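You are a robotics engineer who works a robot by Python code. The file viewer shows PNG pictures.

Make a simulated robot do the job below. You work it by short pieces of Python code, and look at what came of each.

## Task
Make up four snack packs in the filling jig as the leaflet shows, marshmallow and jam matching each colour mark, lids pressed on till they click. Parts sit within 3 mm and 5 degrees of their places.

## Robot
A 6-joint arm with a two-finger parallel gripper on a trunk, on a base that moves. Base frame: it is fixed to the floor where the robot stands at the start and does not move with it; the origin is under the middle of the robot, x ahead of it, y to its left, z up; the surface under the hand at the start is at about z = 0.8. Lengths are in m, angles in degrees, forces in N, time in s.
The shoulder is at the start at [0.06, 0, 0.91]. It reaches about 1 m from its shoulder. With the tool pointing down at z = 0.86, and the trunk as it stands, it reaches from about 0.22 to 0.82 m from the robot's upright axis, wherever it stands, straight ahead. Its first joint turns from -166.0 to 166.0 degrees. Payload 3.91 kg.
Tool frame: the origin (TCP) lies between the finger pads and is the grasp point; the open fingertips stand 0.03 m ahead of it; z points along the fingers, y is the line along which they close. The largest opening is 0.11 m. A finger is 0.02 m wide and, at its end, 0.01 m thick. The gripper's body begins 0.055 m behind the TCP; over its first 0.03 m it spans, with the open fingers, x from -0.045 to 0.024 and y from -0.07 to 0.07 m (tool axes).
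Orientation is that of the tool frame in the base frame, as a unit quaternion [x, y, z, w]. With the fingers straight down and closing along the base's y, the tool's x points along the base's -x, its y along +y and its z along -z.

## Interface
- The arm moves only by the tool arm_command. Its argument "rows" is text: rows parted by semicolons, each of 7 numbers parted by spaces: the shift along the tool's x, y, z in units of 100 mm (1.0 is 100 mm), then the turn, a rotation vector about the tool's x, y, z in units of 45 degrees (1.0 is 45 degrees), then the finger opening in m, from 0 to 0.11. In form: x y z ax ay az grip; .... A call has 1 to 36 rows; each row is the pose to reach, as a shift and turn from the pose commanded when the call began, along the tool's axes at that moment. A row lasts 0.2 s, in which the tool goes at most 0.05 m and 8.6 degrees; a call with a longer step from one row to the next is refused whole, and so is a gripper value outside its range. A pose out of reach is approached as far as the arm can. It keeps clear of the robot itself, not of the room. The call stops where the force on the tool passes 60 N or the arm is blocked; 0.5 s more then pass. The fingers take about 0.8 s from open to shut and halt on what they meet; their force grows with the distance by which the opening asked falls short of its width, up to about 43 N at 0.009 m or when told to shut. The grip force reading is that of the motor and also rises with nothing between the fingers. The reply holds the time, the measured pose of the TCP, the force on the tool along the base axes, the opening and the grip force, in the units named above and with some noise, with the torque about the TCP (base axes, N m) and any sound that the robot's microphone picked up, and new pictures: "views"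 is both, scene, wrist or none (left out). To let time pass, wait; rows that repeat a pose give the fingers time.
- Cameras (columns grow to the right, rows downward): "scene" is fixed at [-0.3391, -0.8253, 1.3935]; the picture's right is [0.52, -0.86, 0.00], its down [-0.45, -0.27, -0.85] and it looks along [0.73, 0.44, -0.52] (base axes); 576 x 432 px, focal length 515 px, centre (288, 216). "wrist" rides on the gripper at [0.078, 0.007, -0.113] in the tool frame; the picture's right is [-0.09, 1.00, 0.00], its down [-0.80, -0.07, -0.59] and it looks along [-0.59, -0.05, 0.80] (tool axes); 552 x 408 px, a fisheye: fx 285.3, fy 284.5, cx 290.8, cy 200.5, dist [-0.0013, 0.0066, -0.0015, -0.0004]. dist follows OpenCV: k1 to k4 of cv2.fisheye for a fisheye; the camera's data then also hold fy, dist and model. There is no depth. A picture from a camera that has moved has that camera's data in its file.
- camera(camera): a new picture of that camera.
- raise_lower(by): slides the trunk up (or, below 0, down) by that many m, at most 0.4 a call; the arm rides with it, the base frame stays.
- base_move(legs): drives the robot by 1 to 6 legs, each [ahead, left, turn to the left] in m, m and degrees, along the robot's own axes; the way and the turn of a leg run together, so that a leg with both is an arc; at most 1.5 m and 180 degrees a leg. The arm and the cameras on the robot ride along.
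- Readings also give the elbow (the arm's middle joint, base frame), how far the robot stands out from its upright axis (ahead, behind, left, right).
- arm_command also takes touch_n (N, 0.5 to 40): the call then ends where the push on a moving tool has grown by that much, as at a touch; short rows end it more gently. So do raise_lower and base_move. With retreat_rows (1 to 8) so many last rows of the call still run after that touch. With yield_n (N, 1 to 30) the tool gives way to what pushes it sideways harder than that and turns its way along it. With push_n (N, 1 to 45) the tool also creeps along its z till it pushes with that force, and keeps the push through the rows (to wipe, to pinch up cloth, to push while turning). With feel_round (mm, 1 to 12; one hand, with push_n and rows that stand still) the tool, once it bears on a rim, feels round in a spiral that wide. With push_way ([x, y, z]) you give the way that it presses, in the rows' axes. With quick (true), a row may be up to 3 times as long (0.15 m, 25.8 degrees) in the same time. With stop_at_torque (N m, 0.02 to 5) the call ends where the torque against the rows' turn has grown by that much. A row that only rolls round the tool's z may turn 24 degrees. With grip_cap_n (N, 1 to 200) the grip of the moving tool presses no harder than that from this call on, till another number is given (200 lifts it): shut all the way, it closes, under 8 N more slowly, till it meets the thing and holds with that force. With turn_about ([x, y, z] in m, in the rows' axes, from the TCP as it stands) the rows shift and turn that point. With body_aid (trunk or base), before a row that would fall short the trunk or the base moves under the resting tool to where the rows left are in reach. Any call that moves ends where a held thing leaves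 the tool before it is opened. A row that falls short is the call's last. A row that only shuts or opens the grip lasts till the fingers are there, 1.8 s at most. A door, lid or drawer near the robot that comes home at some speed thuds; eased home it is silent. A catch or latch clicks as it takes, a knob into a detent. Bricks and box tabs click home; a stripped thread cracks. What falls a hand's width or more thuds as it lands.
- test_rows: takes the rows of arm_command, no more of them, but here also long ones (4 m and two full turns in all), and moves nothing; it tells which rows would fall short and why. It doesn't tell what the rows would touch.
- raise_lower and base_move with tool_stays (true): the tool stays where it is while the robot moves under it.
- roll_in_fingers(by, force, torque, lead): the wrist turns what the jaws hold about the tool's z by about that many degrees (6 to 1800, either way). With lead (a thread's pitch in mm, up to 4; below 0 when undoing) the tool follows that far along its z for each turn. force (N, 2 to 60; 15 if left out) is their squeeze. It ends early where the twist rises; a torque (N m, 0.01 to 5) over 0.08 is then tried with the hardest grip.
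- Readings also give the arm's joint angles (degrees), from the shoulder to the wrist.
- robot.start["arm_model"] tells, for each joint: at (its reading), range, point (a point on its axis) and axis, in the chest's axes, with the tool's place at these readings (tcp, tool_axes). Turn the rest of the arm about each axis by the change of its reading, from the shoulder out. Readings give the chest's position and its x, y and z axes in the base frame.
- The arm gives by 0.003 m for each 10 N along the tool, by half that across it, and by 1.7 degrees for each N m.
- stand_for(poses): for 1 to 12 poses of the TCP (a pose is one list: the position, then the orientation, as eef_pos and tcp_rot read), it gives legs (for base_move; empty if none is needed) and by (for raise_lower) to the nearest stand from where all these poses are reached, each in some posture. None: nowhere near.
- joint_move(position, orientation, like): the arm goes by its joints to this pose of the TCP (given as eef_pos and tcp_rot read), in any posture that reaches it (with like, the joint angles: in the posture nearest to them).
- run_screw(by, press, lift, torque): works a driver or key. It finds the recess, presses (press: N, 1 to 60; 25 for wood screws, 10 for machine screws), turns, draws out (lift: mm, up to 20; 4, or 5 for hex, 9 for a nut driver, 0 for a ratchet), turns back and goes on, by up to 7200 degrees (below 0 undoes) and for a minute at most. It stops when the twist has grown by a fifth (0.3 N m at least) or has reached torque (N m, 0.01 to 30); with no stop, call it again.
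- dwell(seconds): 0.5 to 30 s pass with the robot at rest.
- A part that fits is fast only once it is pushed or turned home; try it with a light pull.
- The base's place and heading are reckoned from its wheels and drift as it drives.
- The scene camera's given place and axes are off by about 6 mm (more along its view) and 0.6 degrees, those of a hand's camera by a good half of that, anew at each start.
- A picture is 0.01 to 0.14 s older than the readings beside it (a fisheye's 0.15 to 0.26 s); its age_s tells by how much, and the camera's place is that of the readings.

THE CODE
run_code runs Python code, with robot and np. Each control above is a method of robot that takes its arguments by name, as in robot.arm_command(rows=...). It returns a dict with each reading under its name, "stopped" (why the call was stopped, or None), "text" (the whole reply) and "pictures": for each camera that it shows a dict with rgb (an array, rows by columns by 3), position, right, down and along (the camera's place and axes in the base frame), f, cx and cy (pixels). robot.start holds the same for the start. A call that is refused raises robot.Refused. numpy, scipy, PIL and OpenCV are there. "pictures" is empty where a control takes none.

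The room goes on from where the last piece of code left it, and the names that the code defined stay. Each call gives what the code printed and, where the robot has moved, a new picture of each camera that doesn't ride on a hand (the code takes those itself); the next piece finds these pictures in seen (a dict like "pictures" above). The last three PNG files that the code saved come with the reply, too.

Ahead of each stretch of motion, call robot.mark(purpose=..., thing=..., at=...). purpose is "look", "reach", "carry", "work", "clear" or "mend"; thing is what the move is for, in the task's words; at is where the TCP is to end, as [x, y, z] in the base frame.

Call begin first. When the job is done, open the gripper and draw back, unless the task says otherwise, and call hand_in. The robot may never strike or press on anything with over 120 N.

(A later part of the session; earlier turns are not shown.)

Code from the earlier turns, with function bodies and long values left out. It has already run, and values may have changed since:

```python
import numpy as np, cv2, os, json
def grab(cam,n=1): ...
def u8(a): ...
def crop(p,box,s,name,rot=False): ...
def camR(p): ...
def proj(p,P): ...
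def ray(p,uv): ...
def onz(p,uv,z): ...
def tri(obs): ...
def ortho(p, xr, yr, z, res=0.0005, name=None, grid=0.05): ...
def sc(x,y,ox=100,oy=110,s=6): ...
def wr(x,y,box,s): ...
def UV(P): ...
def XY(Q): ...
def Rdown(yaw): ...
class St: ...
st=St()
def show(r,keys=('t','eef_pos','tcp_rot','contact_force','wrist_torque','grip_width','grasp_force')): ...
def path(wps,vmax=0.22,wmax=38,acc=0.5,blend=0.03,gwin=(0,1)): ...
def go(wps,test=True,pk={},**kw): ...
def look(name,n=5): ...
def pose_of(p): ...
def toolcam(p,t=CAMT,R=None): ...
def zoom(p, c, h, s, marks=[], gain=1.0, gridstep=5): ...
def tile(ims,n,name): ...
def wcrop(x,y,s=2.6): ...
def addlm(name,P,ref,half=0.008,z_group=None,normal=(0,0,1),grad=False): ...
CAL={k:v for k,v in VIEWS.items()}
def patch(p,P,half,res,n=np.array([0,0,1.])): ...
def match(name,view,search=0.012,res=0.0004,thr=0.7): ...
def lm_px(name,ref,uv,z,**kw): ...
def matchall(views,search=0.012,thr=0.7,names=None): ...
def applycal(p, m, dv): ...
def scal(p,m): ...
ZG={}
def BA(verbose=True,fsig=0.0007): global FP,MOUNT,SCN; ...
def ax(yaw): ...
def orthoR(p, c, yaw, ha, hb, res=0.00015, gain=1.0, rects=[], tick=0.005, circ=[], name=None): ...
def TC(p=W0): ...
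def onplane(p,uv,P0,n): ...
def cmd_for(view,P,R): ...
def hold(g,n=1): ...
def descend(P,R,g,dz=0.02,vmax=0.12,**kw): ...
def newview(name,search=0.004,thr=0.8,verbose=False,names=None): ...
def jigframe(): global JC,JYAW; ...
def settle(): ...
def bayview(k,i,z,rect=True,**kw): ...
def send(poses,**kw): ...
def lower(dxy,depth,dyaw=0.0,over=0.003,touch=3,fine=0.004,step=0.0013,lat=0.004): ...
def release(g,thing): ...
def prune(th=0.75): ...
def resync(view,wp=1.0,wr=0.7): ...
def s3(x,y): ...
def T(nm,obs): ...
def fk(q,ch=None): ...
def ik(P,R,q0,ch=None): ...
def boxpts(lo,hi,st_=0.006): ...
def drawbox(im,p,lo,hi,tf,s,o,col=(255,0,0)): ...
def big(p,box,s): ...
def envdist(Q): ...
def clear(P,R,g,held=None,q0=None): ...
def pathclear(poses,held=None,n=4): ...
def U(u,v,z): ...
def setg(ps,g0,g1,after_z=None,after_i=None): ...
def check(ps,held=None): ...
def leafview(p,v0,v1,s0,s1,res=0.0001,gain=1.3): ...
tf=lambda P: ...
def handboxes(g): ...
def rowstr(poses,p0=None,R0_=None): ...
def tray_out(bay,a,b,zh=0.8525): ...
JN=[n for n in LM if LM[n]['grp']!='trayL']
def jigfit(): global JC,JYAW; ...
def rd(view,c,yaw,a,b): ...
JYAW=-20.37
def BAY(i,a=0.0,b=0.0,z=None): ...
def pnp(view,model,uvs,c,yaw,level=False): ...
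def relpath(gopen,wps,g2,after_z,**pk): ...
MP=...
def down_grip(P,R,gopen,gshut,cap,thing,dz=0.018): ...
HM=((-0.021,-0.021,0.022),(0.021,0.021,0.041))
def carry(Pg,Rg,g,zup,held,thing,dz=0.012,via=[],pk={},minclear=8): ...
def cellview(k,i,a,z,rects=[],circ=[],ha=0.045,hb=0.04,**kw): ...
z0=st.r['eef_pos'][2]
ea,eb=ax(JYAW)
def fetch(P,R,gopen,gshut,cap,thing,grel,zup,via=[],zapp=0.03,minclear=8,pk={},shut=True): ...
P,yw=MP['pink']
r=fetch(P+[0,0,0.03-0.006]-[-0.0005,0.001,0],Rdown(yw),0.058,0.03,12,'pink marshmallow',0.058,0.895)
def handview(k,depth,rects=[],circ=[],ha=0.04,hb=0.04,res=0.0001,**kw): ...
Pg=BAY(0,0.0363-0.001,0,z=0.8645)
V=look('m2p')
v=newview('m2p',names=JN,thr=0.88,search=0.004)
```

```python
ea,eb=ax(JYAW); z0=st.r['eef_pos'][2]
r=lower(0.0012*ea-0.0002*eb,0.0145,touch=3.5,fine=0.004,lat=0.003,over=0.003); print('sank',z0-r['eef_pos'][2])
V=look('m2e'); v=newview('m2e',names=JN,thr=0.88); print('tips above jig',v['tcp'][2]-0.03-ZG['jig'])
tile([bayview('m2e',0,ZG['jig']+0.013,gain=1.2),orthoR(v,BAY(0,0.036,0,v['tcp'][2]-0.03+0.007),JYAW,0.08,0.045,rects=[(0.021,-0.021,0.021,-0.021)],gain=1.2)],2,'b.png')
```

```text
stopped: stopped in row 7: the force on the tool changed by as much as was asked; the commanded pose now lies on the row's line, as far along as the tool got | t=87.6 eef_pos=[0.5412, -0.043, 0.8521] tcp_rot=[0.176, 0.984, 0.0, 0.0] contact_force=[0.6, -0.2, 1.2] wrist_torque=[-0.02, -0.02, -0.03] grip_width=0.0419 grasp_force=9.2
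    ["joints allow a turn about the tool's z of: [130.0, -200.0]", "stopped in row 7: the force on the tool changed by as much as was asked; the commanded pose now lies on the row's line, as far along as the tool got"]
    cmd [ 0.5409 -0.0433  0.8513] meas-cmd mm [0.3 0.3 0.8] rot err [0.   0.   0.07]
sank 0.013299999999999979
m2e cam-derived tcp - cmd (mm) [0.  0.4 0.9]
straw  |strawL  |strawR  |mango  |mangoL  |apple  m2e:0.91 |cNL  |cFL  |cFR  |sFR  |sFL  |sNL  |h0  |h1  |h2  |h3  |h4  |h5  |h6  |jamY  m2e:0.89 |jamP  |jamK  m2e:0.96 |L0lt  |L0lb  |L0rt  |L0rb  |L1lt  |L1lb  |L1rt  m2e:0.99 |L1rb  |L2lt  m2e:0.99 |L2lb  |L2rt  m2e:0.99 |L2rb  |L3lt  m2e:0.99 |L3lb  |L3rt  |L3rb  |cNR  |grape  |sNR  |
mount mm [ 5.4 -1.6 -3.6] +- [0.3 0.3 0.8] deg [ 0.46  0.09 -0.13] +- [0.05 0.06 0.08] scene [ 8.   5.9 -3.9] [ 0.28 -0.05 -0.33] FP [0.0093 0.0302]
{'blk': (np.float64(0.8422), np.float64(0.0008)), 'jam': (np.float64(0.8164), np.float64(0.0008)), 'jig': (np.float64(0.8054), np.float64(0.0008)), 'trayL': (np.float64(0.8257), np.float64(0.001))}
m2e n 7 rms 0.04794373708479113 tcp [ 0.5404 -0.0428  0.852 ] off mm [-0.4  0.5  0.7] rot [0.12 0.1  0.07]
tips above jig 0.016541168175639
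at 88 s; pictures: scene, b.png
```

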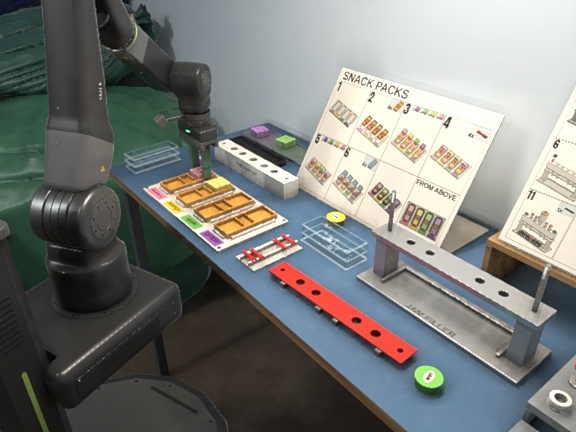

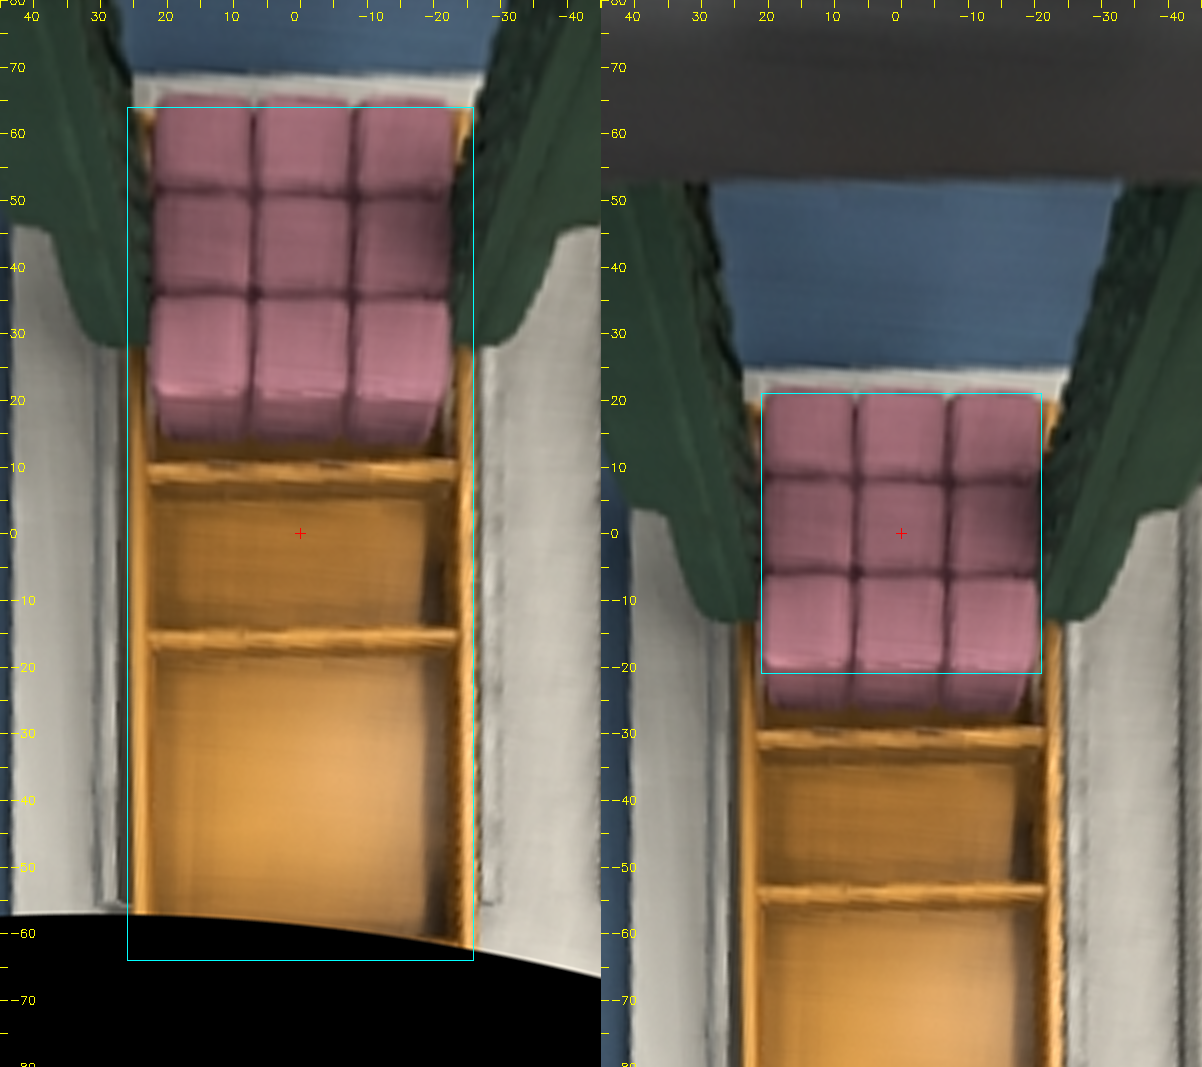

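```python
resync('m2e',1.0,0.7)
P,yw=MP['green']
r=fetch(P+[0,0,0.03-0.0055]-[0.0,-0.0005,-0.0015],Rdown(yw),0.058,0.03,12,'green marshmallow',0.056,0.895)
V=look('m3c'); v=newview('m3c',names=JN,thr=0.88); print('depth',0.820-(v['tcp'][2]-0.03))
handview('m3c',0.0055,[(0.021,-0.021,0.021,-0.021)],gain=1.1,name='b.png');
```

```text
15 rows
clearance mm: [(19, ('f-', 'block'), 7), (20, ('f+', 'block'), 6), (24, ('fore', 'wall'), 12), (25, ('bump', 'wall'), 12), (29, ('flange', 'wall'), 12), (40, ('body', 'wall'), 12)]
stopped: None | t=93.1 eef_pos=[0.8339, -0.1093, 0.8464] tcp_rot=[0.116, 0.993, 0.002, -0.001] contact_force=[-0.7, -0.5, -0.2] wrist_torque=[0.02, 0.0, -0.01] grip_width=0.0417 grasp_force=8.3
    ['mean force: [-0.17, 0.17, -0.19]', "joints allow a turn about the tool's z of: [150.0, -180.0]"]
    cmd [ 0.8343 -0.1102  0.846 ] meas-cmd mm [-0.4  0.9  0.4] rot err [ 0.24  0.09 -0.23]
m3c cam-derived tcp - cmd (mm) [-0.5  0.3  1.2]
straw  |strawL  |strawR  |mango  |mangoL  |apple  |cNL  |cFL  |cFR  |sFR  |sFL  |sNL  |h0  |h1  |h2  |h3  |h4  |h5  |h6  |jamY  |jamP  |jamK  |L0lt  |L0lb  |L0rt  |L0rb  |L1lt  |L1lb  |L1rt  |L1rb  |L2lt  |L2lb  |L2rt  |L2rb  |L3lt  |L3lb  |L3rt  |L3rb  |cNR  |grape  |sNR  |
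mount mm [ 5.4 -1.6 -3.6] +- [0.3 0.3 0.8] deg [ 0.46  0.09 -0.13] +- [0.05 0.06 0.08] scene [ 8.   5.9 -3.9] [ 0.28 -0.05 -0.33] FP [0.0093 0.0302]
{'blk': (np.float64(0.8422), np.float64(0.0008)), 'jam': (np.float64(0.8164), np.float64(0.0008)), 'jig': (np.float64(0.8054), np.float64(0.0008)), 'trayL': (np.float64(0.8257), np.float64(0.001))}
m3c n 0 rms None tcp [ 0.8336 -0.1102  0.8472] off mm [-0.7  0.   1.2] rot [-0.01  0.04 -0.22]
depth 0.002849114011644893
at 93 s; pictures: scene, b.png
```

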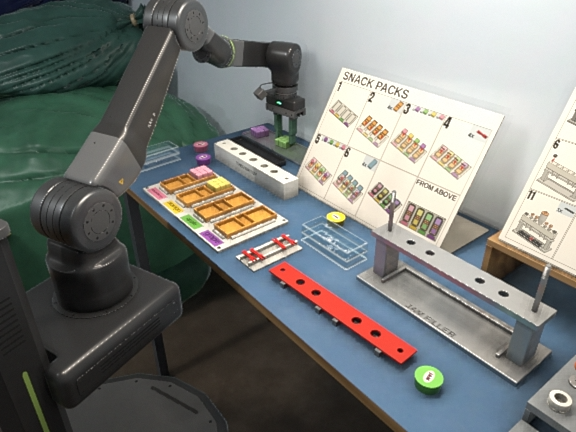

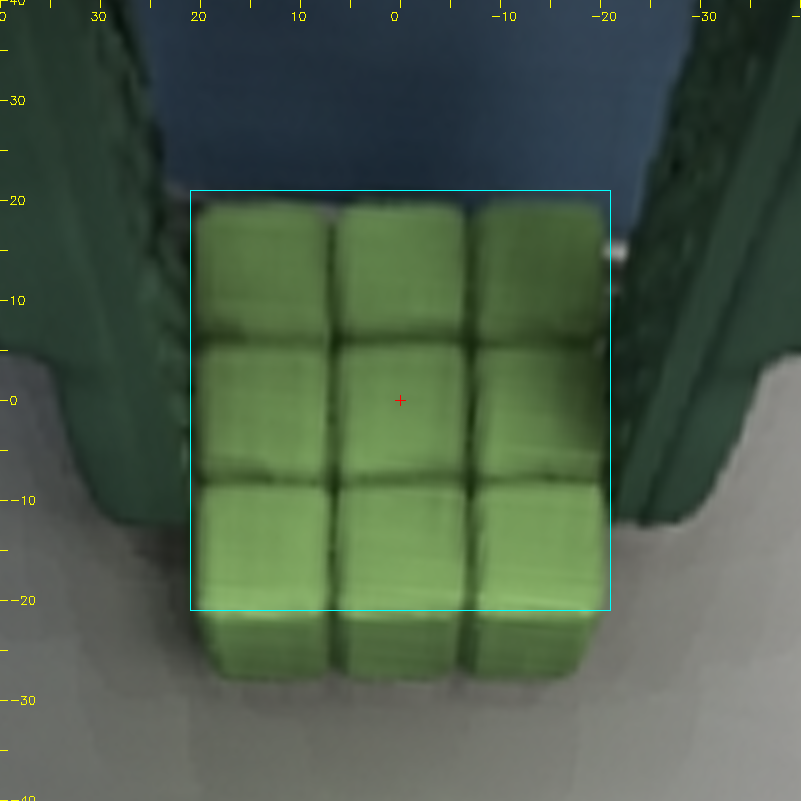

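```python
HM=((-0.021,-0.021,0.022),(0.021,0.021,0.046))
Pg=BAY(2,0.0363-0.0002,0,z=0.868)
carry(Pg,Rdown(JYAW),0.03,0.915,HM,'green marshmallow to the apple tray')
V=look('m3p'); v=newview('m3p',names=JN,thr=0.88,search=0.004); jigfit()
tile([bayview('m3p',2,ZG['jig']+0.013,gain=1.2),orthoR(v,BAY(2,0.036,0,v['tcp'][2]-0.03+0.003),JYAW,0.08,0.045,rects=[(0.021,-0.021,0.021,-0.021)],gain=1.2),bayview('m3p',3,ZG['jig']+0.013,gain=1.2)],3,'b.png')
```

```text
16 rows
clearance mm: [(23, ('held', 'block'), 8), (24, ('fore', 'wall'), 0), (25, ('bump', 'wall'), 0), (29, ('flange', 'wall'), 0), (39, ('f+', 'block'), 8), (39, ('f-', 'block'), 8)]
stopped: None | t=97.4 eef_pos=[0.4858, -0.1963, 0.8674] tcp_rot=[0.176, 0.984, -0.001, 0.001] contact_force=[0.1, 0.0, -0.9] wrist_torque=[0.02, 0.01, 0.02] grip_width=0.0417 grasp_force=8.0
    ["joints allow a turn about the tool's z of: [160.0, -180.0]"]
    cmd [ 0.4835 -0.1965  0.868 ] meas-cmd mm [ 2.3  0.2 -0.6] rot err [-0.13 -0.09  0.08]
stopped: None | t=97.9 eef_pos=[0.4858, -0.1963, 0.8674] tcp_rot=[0.176, 0.984, -0.001, 0.002] contact_force=[0.5, 0.4, 0.0] wrist_torque=[0.01, 0.0, 0.0] grip_width=0.0417 grasp_force=8.0
    ['mean force: [0.09, -0.02, -0.35]']
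m3p cam-derived tcp - cmd (mm) [0.6 1.1 0.4]
straw  |strawL  |strawR  |mango  |mangoL  |apple  |cNL  |cFL  m3p:0.96 |cFR  |sFR  |sFL  |sNL  |h0  m3p:0.98 |h1  m3p:0.99 |h2  |h3  |h4  |h5  |h6  |jamY  |jamP  |jamK  |L0lt  |L0lb  |L0rt  |L0rb  |L1lt  |L1lb  |L1rt  |L1rb  |L2lt  |L2lb  |L2rt  |L2rb  |L3lt  |L3lb  |L3rt  m3p:0.99 |L3rb  |cNR  |grape  |sNR  |
mount mm [ 5.4 -1.6 -3.6] +- [0.3 0.3 0.8] deg [ 0.46  0.09 -0.13] +- [0.05 0.06 0.08] scene [ 8.1  5.9 -3.8] [ 0.29 -0.04 -0.33] FP [0.0093 0.0302]
{'blk': (np.float64(0.8422), np.float64(0.0008)), 'jam': (np.float64(0.8164), np.float64(0.0008)), 'jig': (np.float64(0.8055), np.float64(0.0008)), 'trayL': (np.float64(0.8257), np.float64(0.001))}
m3p n 4 rms 0.06147629339903681 tcp [ 0.4844 -0.1956  0.8682] off mm [0.9 0.9 0.2] rot [-0.18 -0.11  0.02]
jig [ 0.464  -0.1456  0.8055] -20.36 res mm 0.16
at 98 s; pictures: scene, b.png
```

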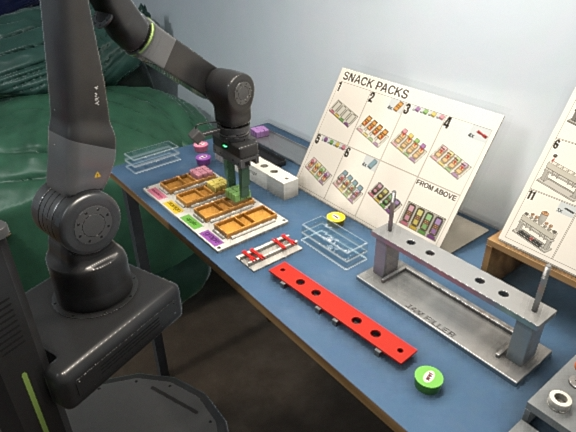

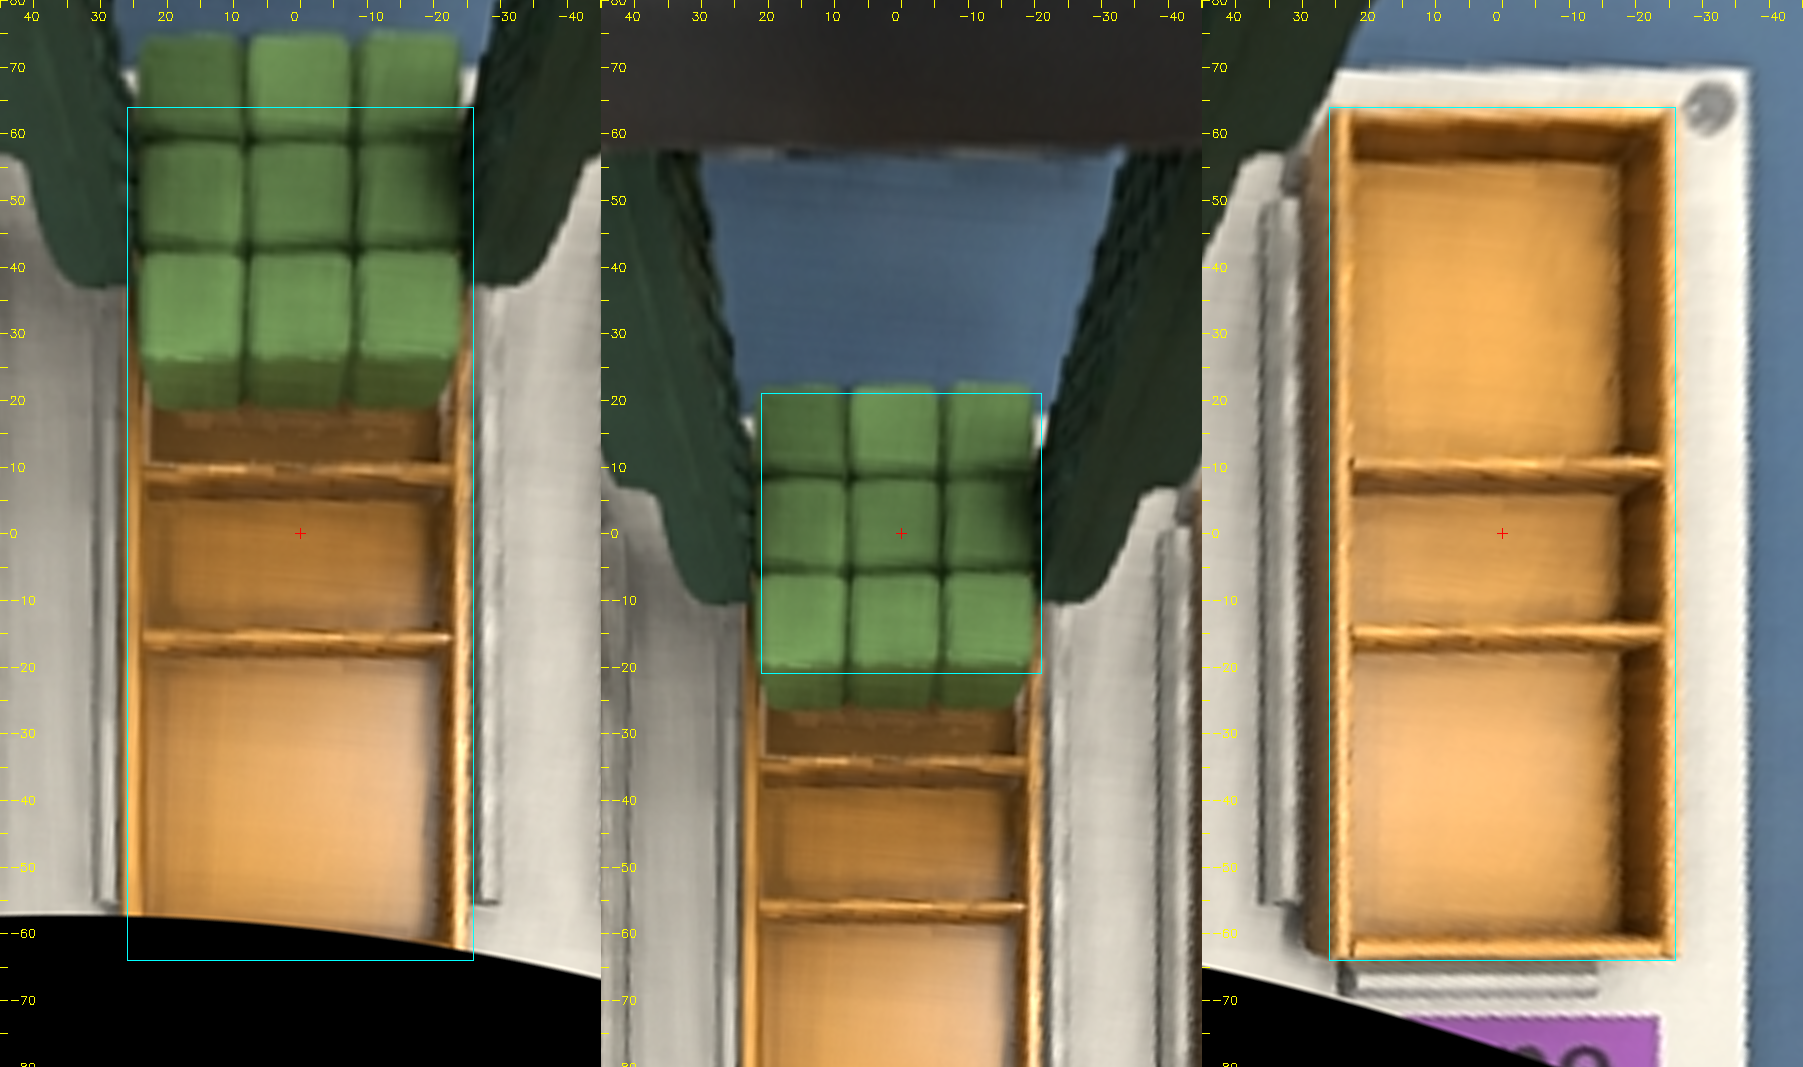

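```python
ea,eb=ax(JYAW); z0=st.r['eef_pos'][2]
r=lower(-0.0011*ea-0.0003*eb,0.0137,touch=3.5,fine=0.004,lat=0.003,over=0.003); print('sank',z0-r['eef_pos'][2])
V=look('m3e'); v=newview('m3e',names=JN,thr=0.88); print('tips above jig',v['tcp'][2]-0.03-ZG['jig'])
tile([bayview('m3e',2,ZG['jig']+0.013,gain=1.2),orthoR(v,BAY(2,0.036,0,ZG['jig']+0.022),JYAW,0.08,0.045,rects=[(0.021,-0.021,0.021,-0.021)],gain=1.2)],2,'b.png')
```

```text
stopped: stopped in row 8: the force on the tool changed by as much as was asked; the commanded pose now lies on the row's line, as far along as the tool got | t=100.0 eef_pos=[0.4836, -0.1958, 0.8547] tcp_rot=[0.176, 0.984, 0.0, 0.001] contact_force=[0.0, -0.5, 1.3] wrist_torque=[0.05, 0.02, -0.01] grip_width=0.0417 grasp_force=8.5
    ["joints allow a turn about the tool's z of: [160.0, -180.0]", "stopped in row 8: the force on the tool changed by as much as was asked; the commanded pose now lies on the row's line, as far along as the tool got"]
    cmd [ 0.4824 -0.1964  0.8553] meas-cmd mm [ 1.2  0.6 -0.6] rot err [-0.02 -0.11  0.08]
sank 0.012699999999999934
m3e cam-derived tcp - cmd (mm) [ 0.3  1.  -0.9]
straw  |strawL  |strawR  |mango  |mangoL  |apple  |cNL  |cFL  |cFR  |sFR  |sFL  |sNL  |h0  m3e:0.99 |h1  m3e:0.99 |h2  |h3  |h4  |h5  |h6  |jamY  |jamP  |jamK  |L0lt  |L0lb  |L0rt  |L0rb  |L1lt  |L1lb  |L1rt  |L1rb  |L2lt  |L2lb  |L2rt  |L2rb  |L3lt  |L3lb  |L3rt  m3e:0.99 |L3rb  |cNR  |grape  |sNR  |
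mount mm [ 5.4 -1.6 -3.6] +- [0.3 0.3 0.8] deg [ 0.47  0.09 -0.13] +- [0.05 0.06 0.08] scene [ 8.3  5.7 -3.9] [ 0.29 -0.05 -0.32] FP [0.0093 0.0302]
{'blk': (np.float64(0.8422), np.float64(0.0008)), 'jam': (np.float64(0.8164), np.float64(0.0008)), 'jig': (np.float64(0.8055), np.float64(0.0008)), 'trayL': (np.float64(0.8257), np.float64(0.0009))}
m3e n 3 rms 0.059577703668375614 tcp [ 0.4827 -0.1955  0.8544] off mm [ 0.2  1.  -0.9] rot [-0.13 -0.18  0.06]
tips above jig 0.018887135541714395
at 100 s; pictures: scene, b.png
```

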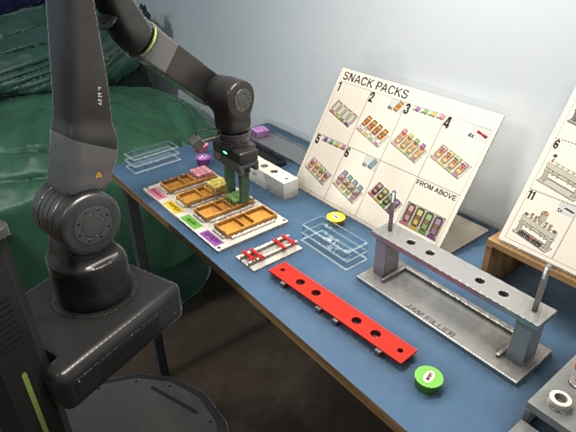

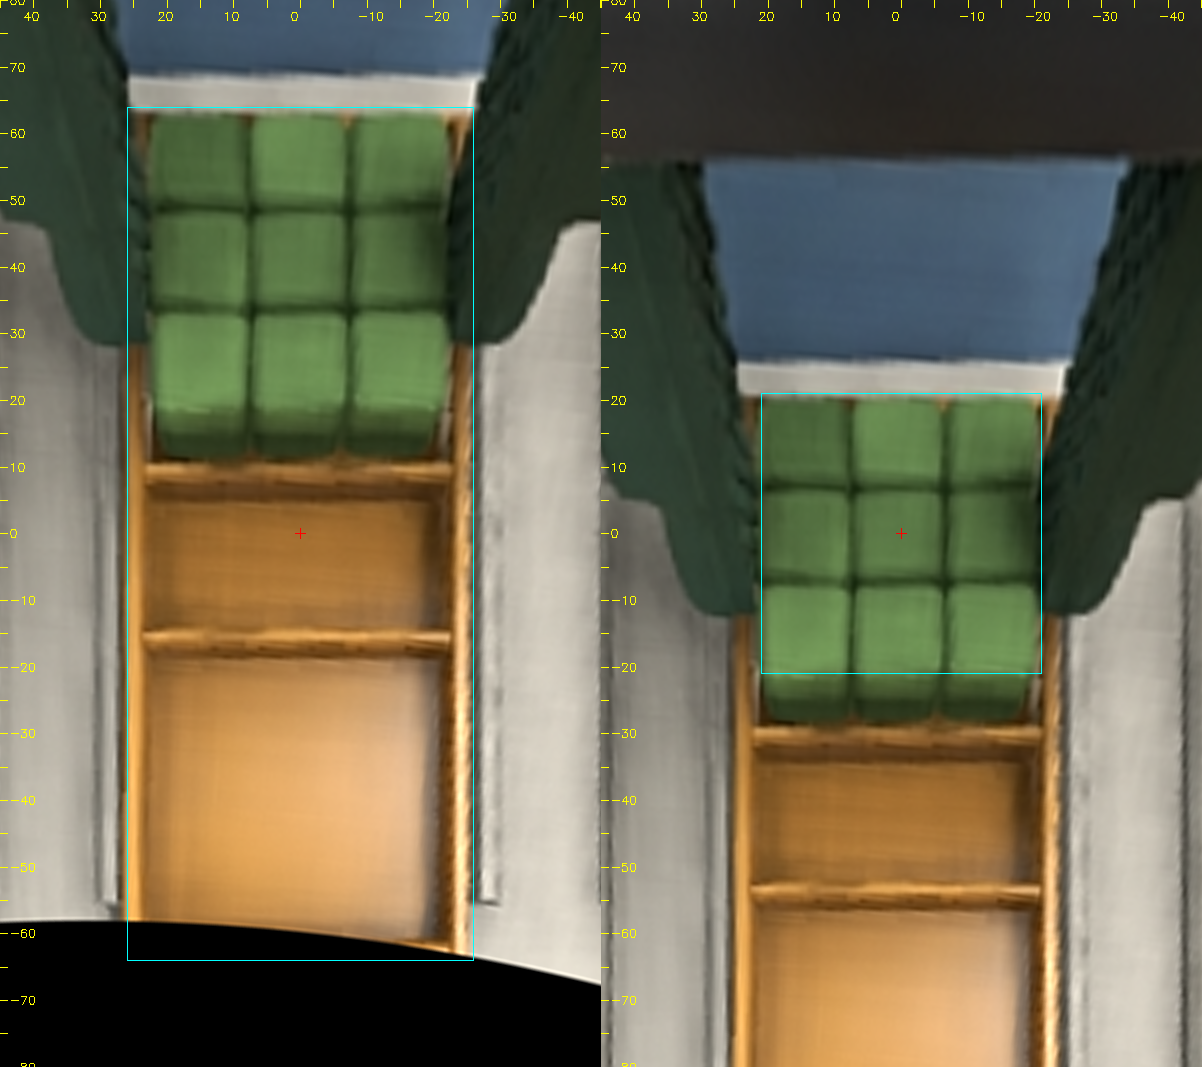

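```python
resync('m3e',0.7,0.7)
P,yw=MP['purple']
r=fetch(P+[0,0,0.03-0.005]-[-0.0007,-0.0005,0.0005],Rdown(yw),0.056,0.03,12,'purple marshmallow',0.056,0.895)
V=look('m4c'); v=newview('m4c',names=JN,thr=0.88); dep=0.820-(v['tcp'][2]-0.03); print('depth',dep)
handview('m4c',dep,[(0.021,-0.021,0.021,-0.021)],gain=1.3,name='b.png');
```

```text
18 rows
clearance mm: [(19, ('f+', 'block'), 9), (19, ('f-', 'block'), 9), (34, ('fore', 'wall'), 15), (35, ('bump', 'wall'), 15), (40, ('flange', 'wall'), 15), (43, ('f-', 'black'), 17)]
stopped: None | t=106.5 eef_pos=[0.8637, -0.0052, 0.8437] tcp_rot=[0.248, 0.969, 0.001, -0.002] contact_force=[0.0, -0.1, 0.2] wrist_torque=[0.04, -0.01, -0.03] grip_width=0.0416 grasp_force=11.2
    ['mean force: [0.01, -0.05, 0.07]', "joints allow a turn about the tool's z of: [130.0, -210.0]"]
    cmd [ 0.8623 -0.0038  0.8445] meas-cmd mm [ 1.4 -1.4 -0.8] rot err [ 0.17  0.19 -0.32]
m4c cam-derived tcp - cmd (mm) [ 0.5 -1.3 -0.9]
straw  |strawL  |strawR  |mango  |mangoL  |apple  |cNL  |cFL  |cFR  |sFR  |sFL  |sNL  |h0  |h1  |h2  |h3  |h4  |h5  |h6  |jamY  |jamP  |jamK  |L0lt  |L0lb  |L0rt  |L0rb  |L1lt  |L1lb  |L1rt  |L1rb  |L2lt  |L2lb  |L2rt  |L2rb  |L3lt  |L3lb  |L3rt  |L3rb  |cNR  |grape  |sNR  |
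mount mm [ 5.4 -1.6 -3.6] +- [0.3 0.3 0.8] deg [ 0.47  0.09 -0.13] +- [0.05 0.06 0.08] scene [ 8.3  5.7 -3.9] [ 0.29 -0.05 -0.32] FP [0.0093 0.0302]
{'blk': (np.float64(0.8422), np.float64(0.0008)), 'jam': (np.float64(0.8164), np.float64(0.0008)), 'jig': (np.float64(0.8055), np.float64(0.0008)), 'trayL': (np.float64(0.8257), np.float64(0.0009))}
m4c n 0 rms None tcp [ 0.862  -0.0056  0.8433] off mm [-0.3 -1.8 -1.2] rot [ 0.02  0.21 -0.44]
depth 0.0066598980739440705
at 106 s; pictures: scene, b.png
```

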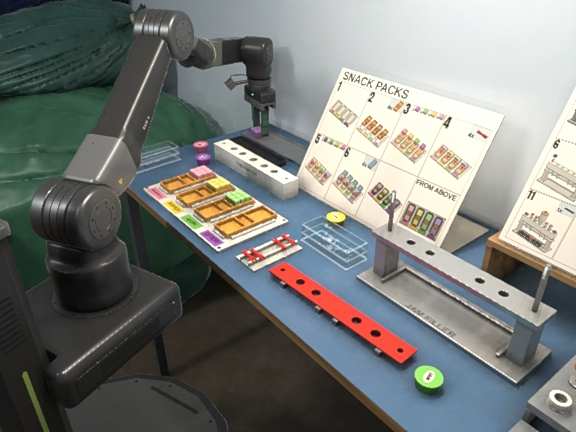

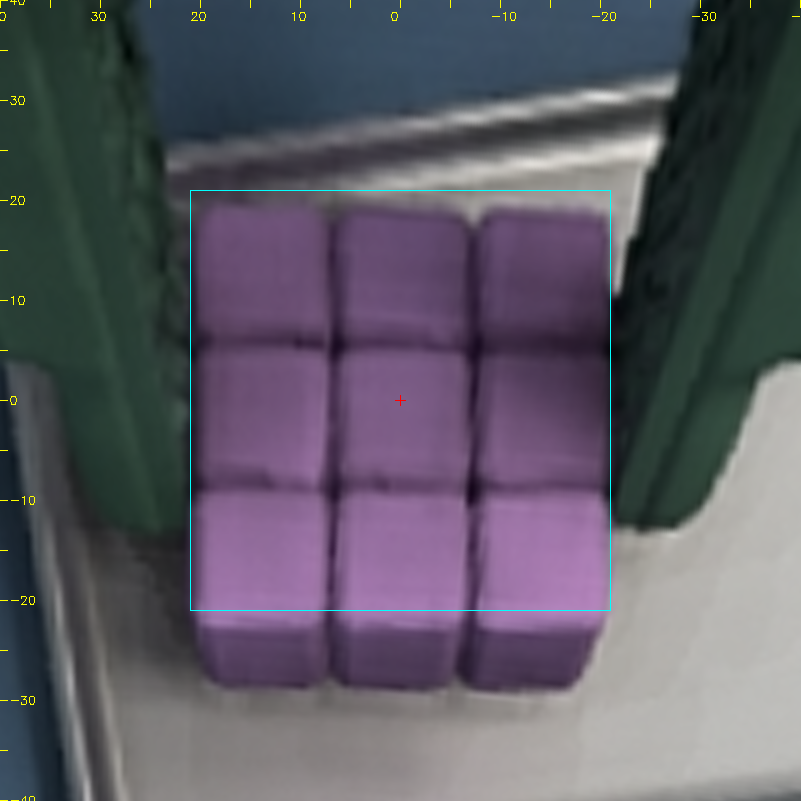

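```python
Pg=BAY(3,0.0363+0.0008,0,z=0.866)
carry(Pg,Rdown(JYAW+0.2),0.03,0.915,HM,'purple marshmallow to the grape tray')
V=look('m4p'); v=newview('m4p',names=JN,thr=0.88,search=0.004); jigfit()
crop(V,(0,0,552,408),2.0,'a.png',True)
tile([bayview('m4p',3,ZG['jig']+0.013,gain=1.2),orthoR(v,BAY(3,0.036,0,v['tcp'][2]-0.03+0.0058),JYAW,0.08,0.045,rects=[(0.021,-0.021,0.021,-0.021)],gain=1.2)],2,'b.png')
```

```text
19 rows
clearance mm: [(23, ('held', 'block'), 9), (34, ('fore', 'wall'), 0), (35, ('bump', 'wall'), 0), (35, ('held', 'black'), 0), (39, ('f+', 'block'), 9), (39, ('f-', 'block'), 9)]
stopped: None | t=111.1 eef_pos=[0.4569, -0.2724, 0.8669] tcp_rot=[0.174, 0.985, 0.001, 0.001] contact_force=[1.1, -0.1, 0.0] wrist_torque=[0.05, -0.02, -0.02] grip_width=0.0415 grasp_force=11.5
    ["joints allow a turn about the tool's z of: [170.0, -170.0]"]
    cmd [ 0.456  -0.2736  0.866 ] meas-cmd mm [0.9 1.2 0.9] rot err [ 0.09 -0.13  0.13]
stopped: None | t=111.6 eef_pos=[0.4569, -0.2724, 0.867] tcp_rot=[0.174, 0.985, 0.001, 0.001] contact_force=[-0.1, 0.3, -1.5] wrist_torque=[0.01, -0.01, 0.01] grip_width=0.0415 grasp_force=11.5
    ['mean force: [-0.14, 0.17, 0.15]']
m4p cam-derived tcp - cmd (mm) [-0.9  0.9 -1.6]
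straw  |strawL  |strawR  |mango  |mangoL  |apple  |cNL  |cFL  |cFR  |sFR  |sFL  |sNL  |h0  |h1  |h2  m4p:0.98 |h3  |h4  |h5  |h6  |jamY  |jamP  |jamK  |L0lt  |L0lb  |L0rt  |L0rb  |L1lt  |L1lb  |L1rt  |L1rb  |L2lt  |L2lb  |L2rt  |L2rb  |L3lt  |L3lb  |L3rt  |L3rb  |cNR  |grape  |sNR  |
mount mm [ 5.4 -1.6 -3.6] +- [0.3 0.3 0.8] deg [ 0.46  0.09 -0.12] +- [0.05 0.06 0.08] scene [ 8.3  5.8 -3.9] [ 0.29 -0.04 -0.32] FP [0.0093 0.0302]
{'blk': (np.float64(0.8422), np.float64(0.0008)), 'jam': (np.float64(0.8164), np.float64(0.0008)), 'jig': (np.float64(0.8055), np.float64(0.0008)), 'trayL': (np.float64(0.8257), np.float64(0.0009))}
m4p n 1 rms 0.09499736309586215 tcp [ 0.4553 -0.2727  0.8648] off mm [-0.7  0.9 -1.2] rot [ 0.08 -0.02 -0.06]
jig [ 0.464  -0.1456  0.8055] -20.36 res mm 0.17
at 112 s; pictures: scene, a.png, b.png
```

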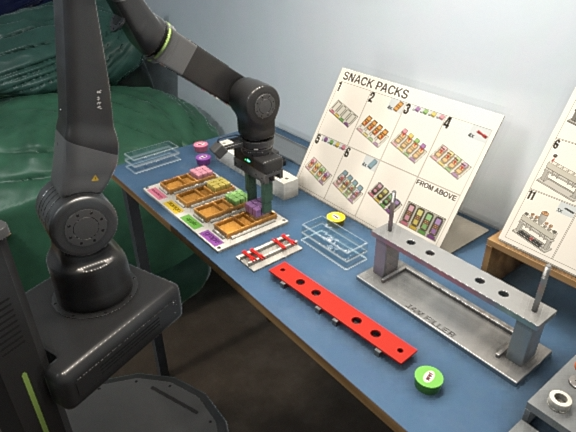

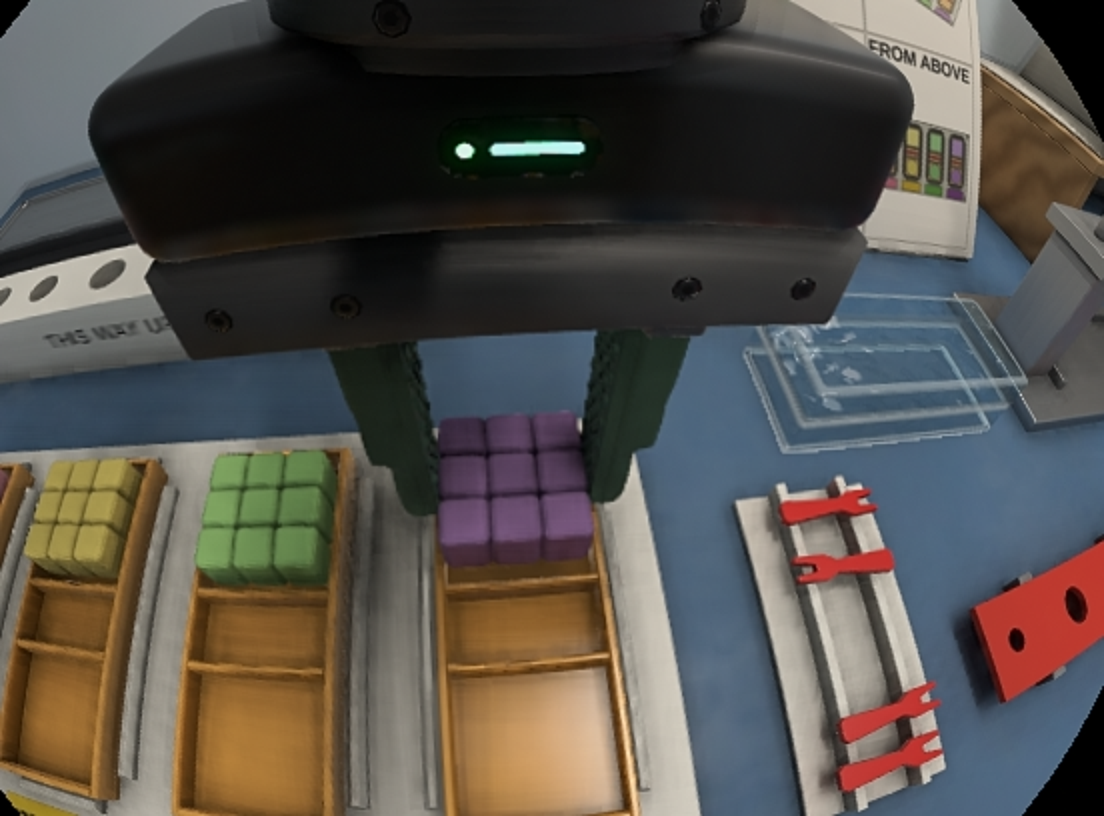

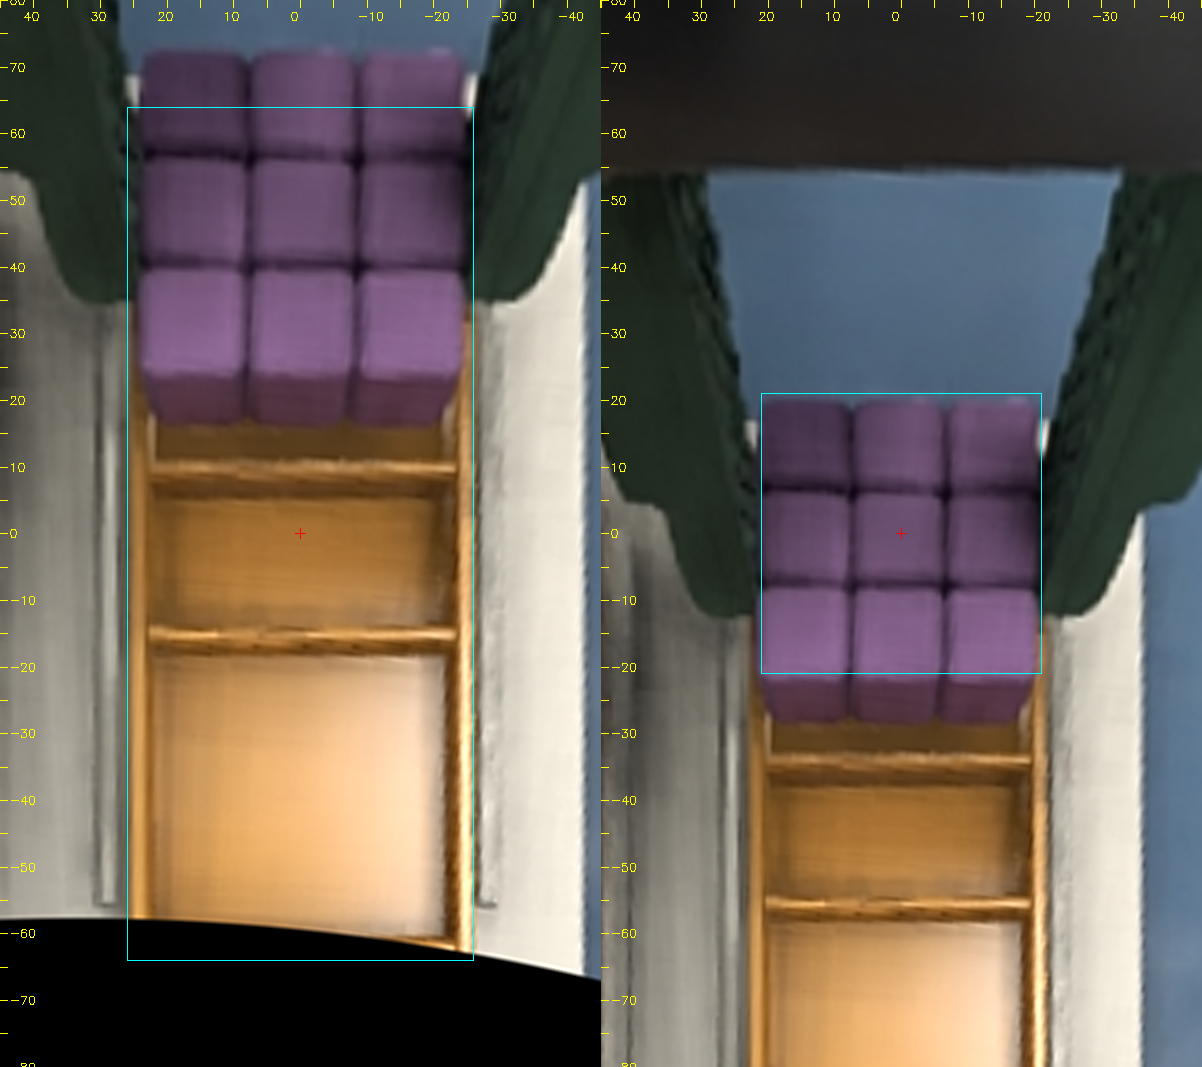

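```python
ea,eb=ax(JYAW); z0=st.r['eef_pos'][2]
r=lower(0.001*ea-0.0005*eb,0.013,touch=3.5,fine=0.004,lat=0.003,over=0.003); print('sank',z0-r['eef_pos'][2])
V=look('m4e'); v=newview('m4e',names=JN,thr=0.88); print('tips above jig',v['tcp'][2]-0.03-ZG['jig'])
tile([bayview('m4e',3,ZG['jig']+0.013,gain=1.2),orthoR(v,BAY(3,0.036,0,ZG['jig']+0.022),JYAW,0.08,0.045,rects=[(0.021,-0.021,0.021,-0.021)],gain=1.2)],2,'b.png')
FC=U(0.465,-0.215,0.816)
tile([orthoR(CAL[k],FC,JYAW,0.075,0.04,res=0.00018,gain=1.1) for k in ('m4p','t4p','t2p','w0')],4,'c.png')
```

```text
stopped: stopped in row 9: the force on the tool changed by as much as was asked; the commanded pose now lies on the row's line, as far along as the tool got | t=114.0 eef_pos=[0.457, -0.2739, 0.8514] tcp_rot=[0.174, 0.985, 0.0, 0.001] contact_force=[0.8, -0.9, 0.9] wrist_torque=[-0.04, -0.04, 0.05] grip_width=0.0415 grasp_force=11.2
    ["joints allow a turn about the tool's z of: [170.0, -170.0]", "stopped in row 9: the force on the tool changed by as much as was asked; the commanded pose now lies on the row's line, as far along as the tool got"]
    cmd [ 0.4568 -0.2744  0.8505] meas-cmd mm [0.2 0.5 0.9] rot err [-0.02 -0.11  0.13]
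sank 0.015599999999999947
m4e cam-derived tcp - cmd (mm) [-1.3 -0.3  0.7]
straw  |strawL  |strawR  |mango  |mangoL  |apple  |cNL  |cFL  |cFR  |sFR  |sFL  |sNL  |h0  |h1  |h2  m4e:0.98 |h3  |h4  |h5  |h6  |jamY  |jamP  |jamK  |L0lt  |L0lb  |L0rt  |L0rb  |L1lt  |L1lb  |L1rt  |L1rb  |L2lt  |L2lb  |L2rt  |L2rb  |L3lt  |L3lb  |L3rt  |L3rb  |cNR  |grape  |sNR  |
mount mm [ 5.4 -1.6 -3.6] +- [0.3 0.3 0.8] deg [ 0.46  0.09 -0.13] +- [0.05 0.06 0.08] scene [ 8.3  5.8 -3.9] [ 0.29 -0.04 -0.32] FP [0.0093 0.0302]
{'blk': (np.float64(0.8422), np.float64(0.0008)), 'jam': (np.float64(0.8164), np.float64(0.0008)), 'jig': (np.float64(0.8055), np.float64(0.0008)), 'trayL': (np.float64(0.8257), np.float64(0.0009))}
m4e n 1 rms 0.028522843055719282 tcp [ 0.4557 -0.2747  0.8515] off mm [-1.1 -0.3  1. ] rot [-0.07 -0.11  0.1 ]
tips above jig 0.016029950046927532
at 114 s; pictures: scene, b.png, c.png
```

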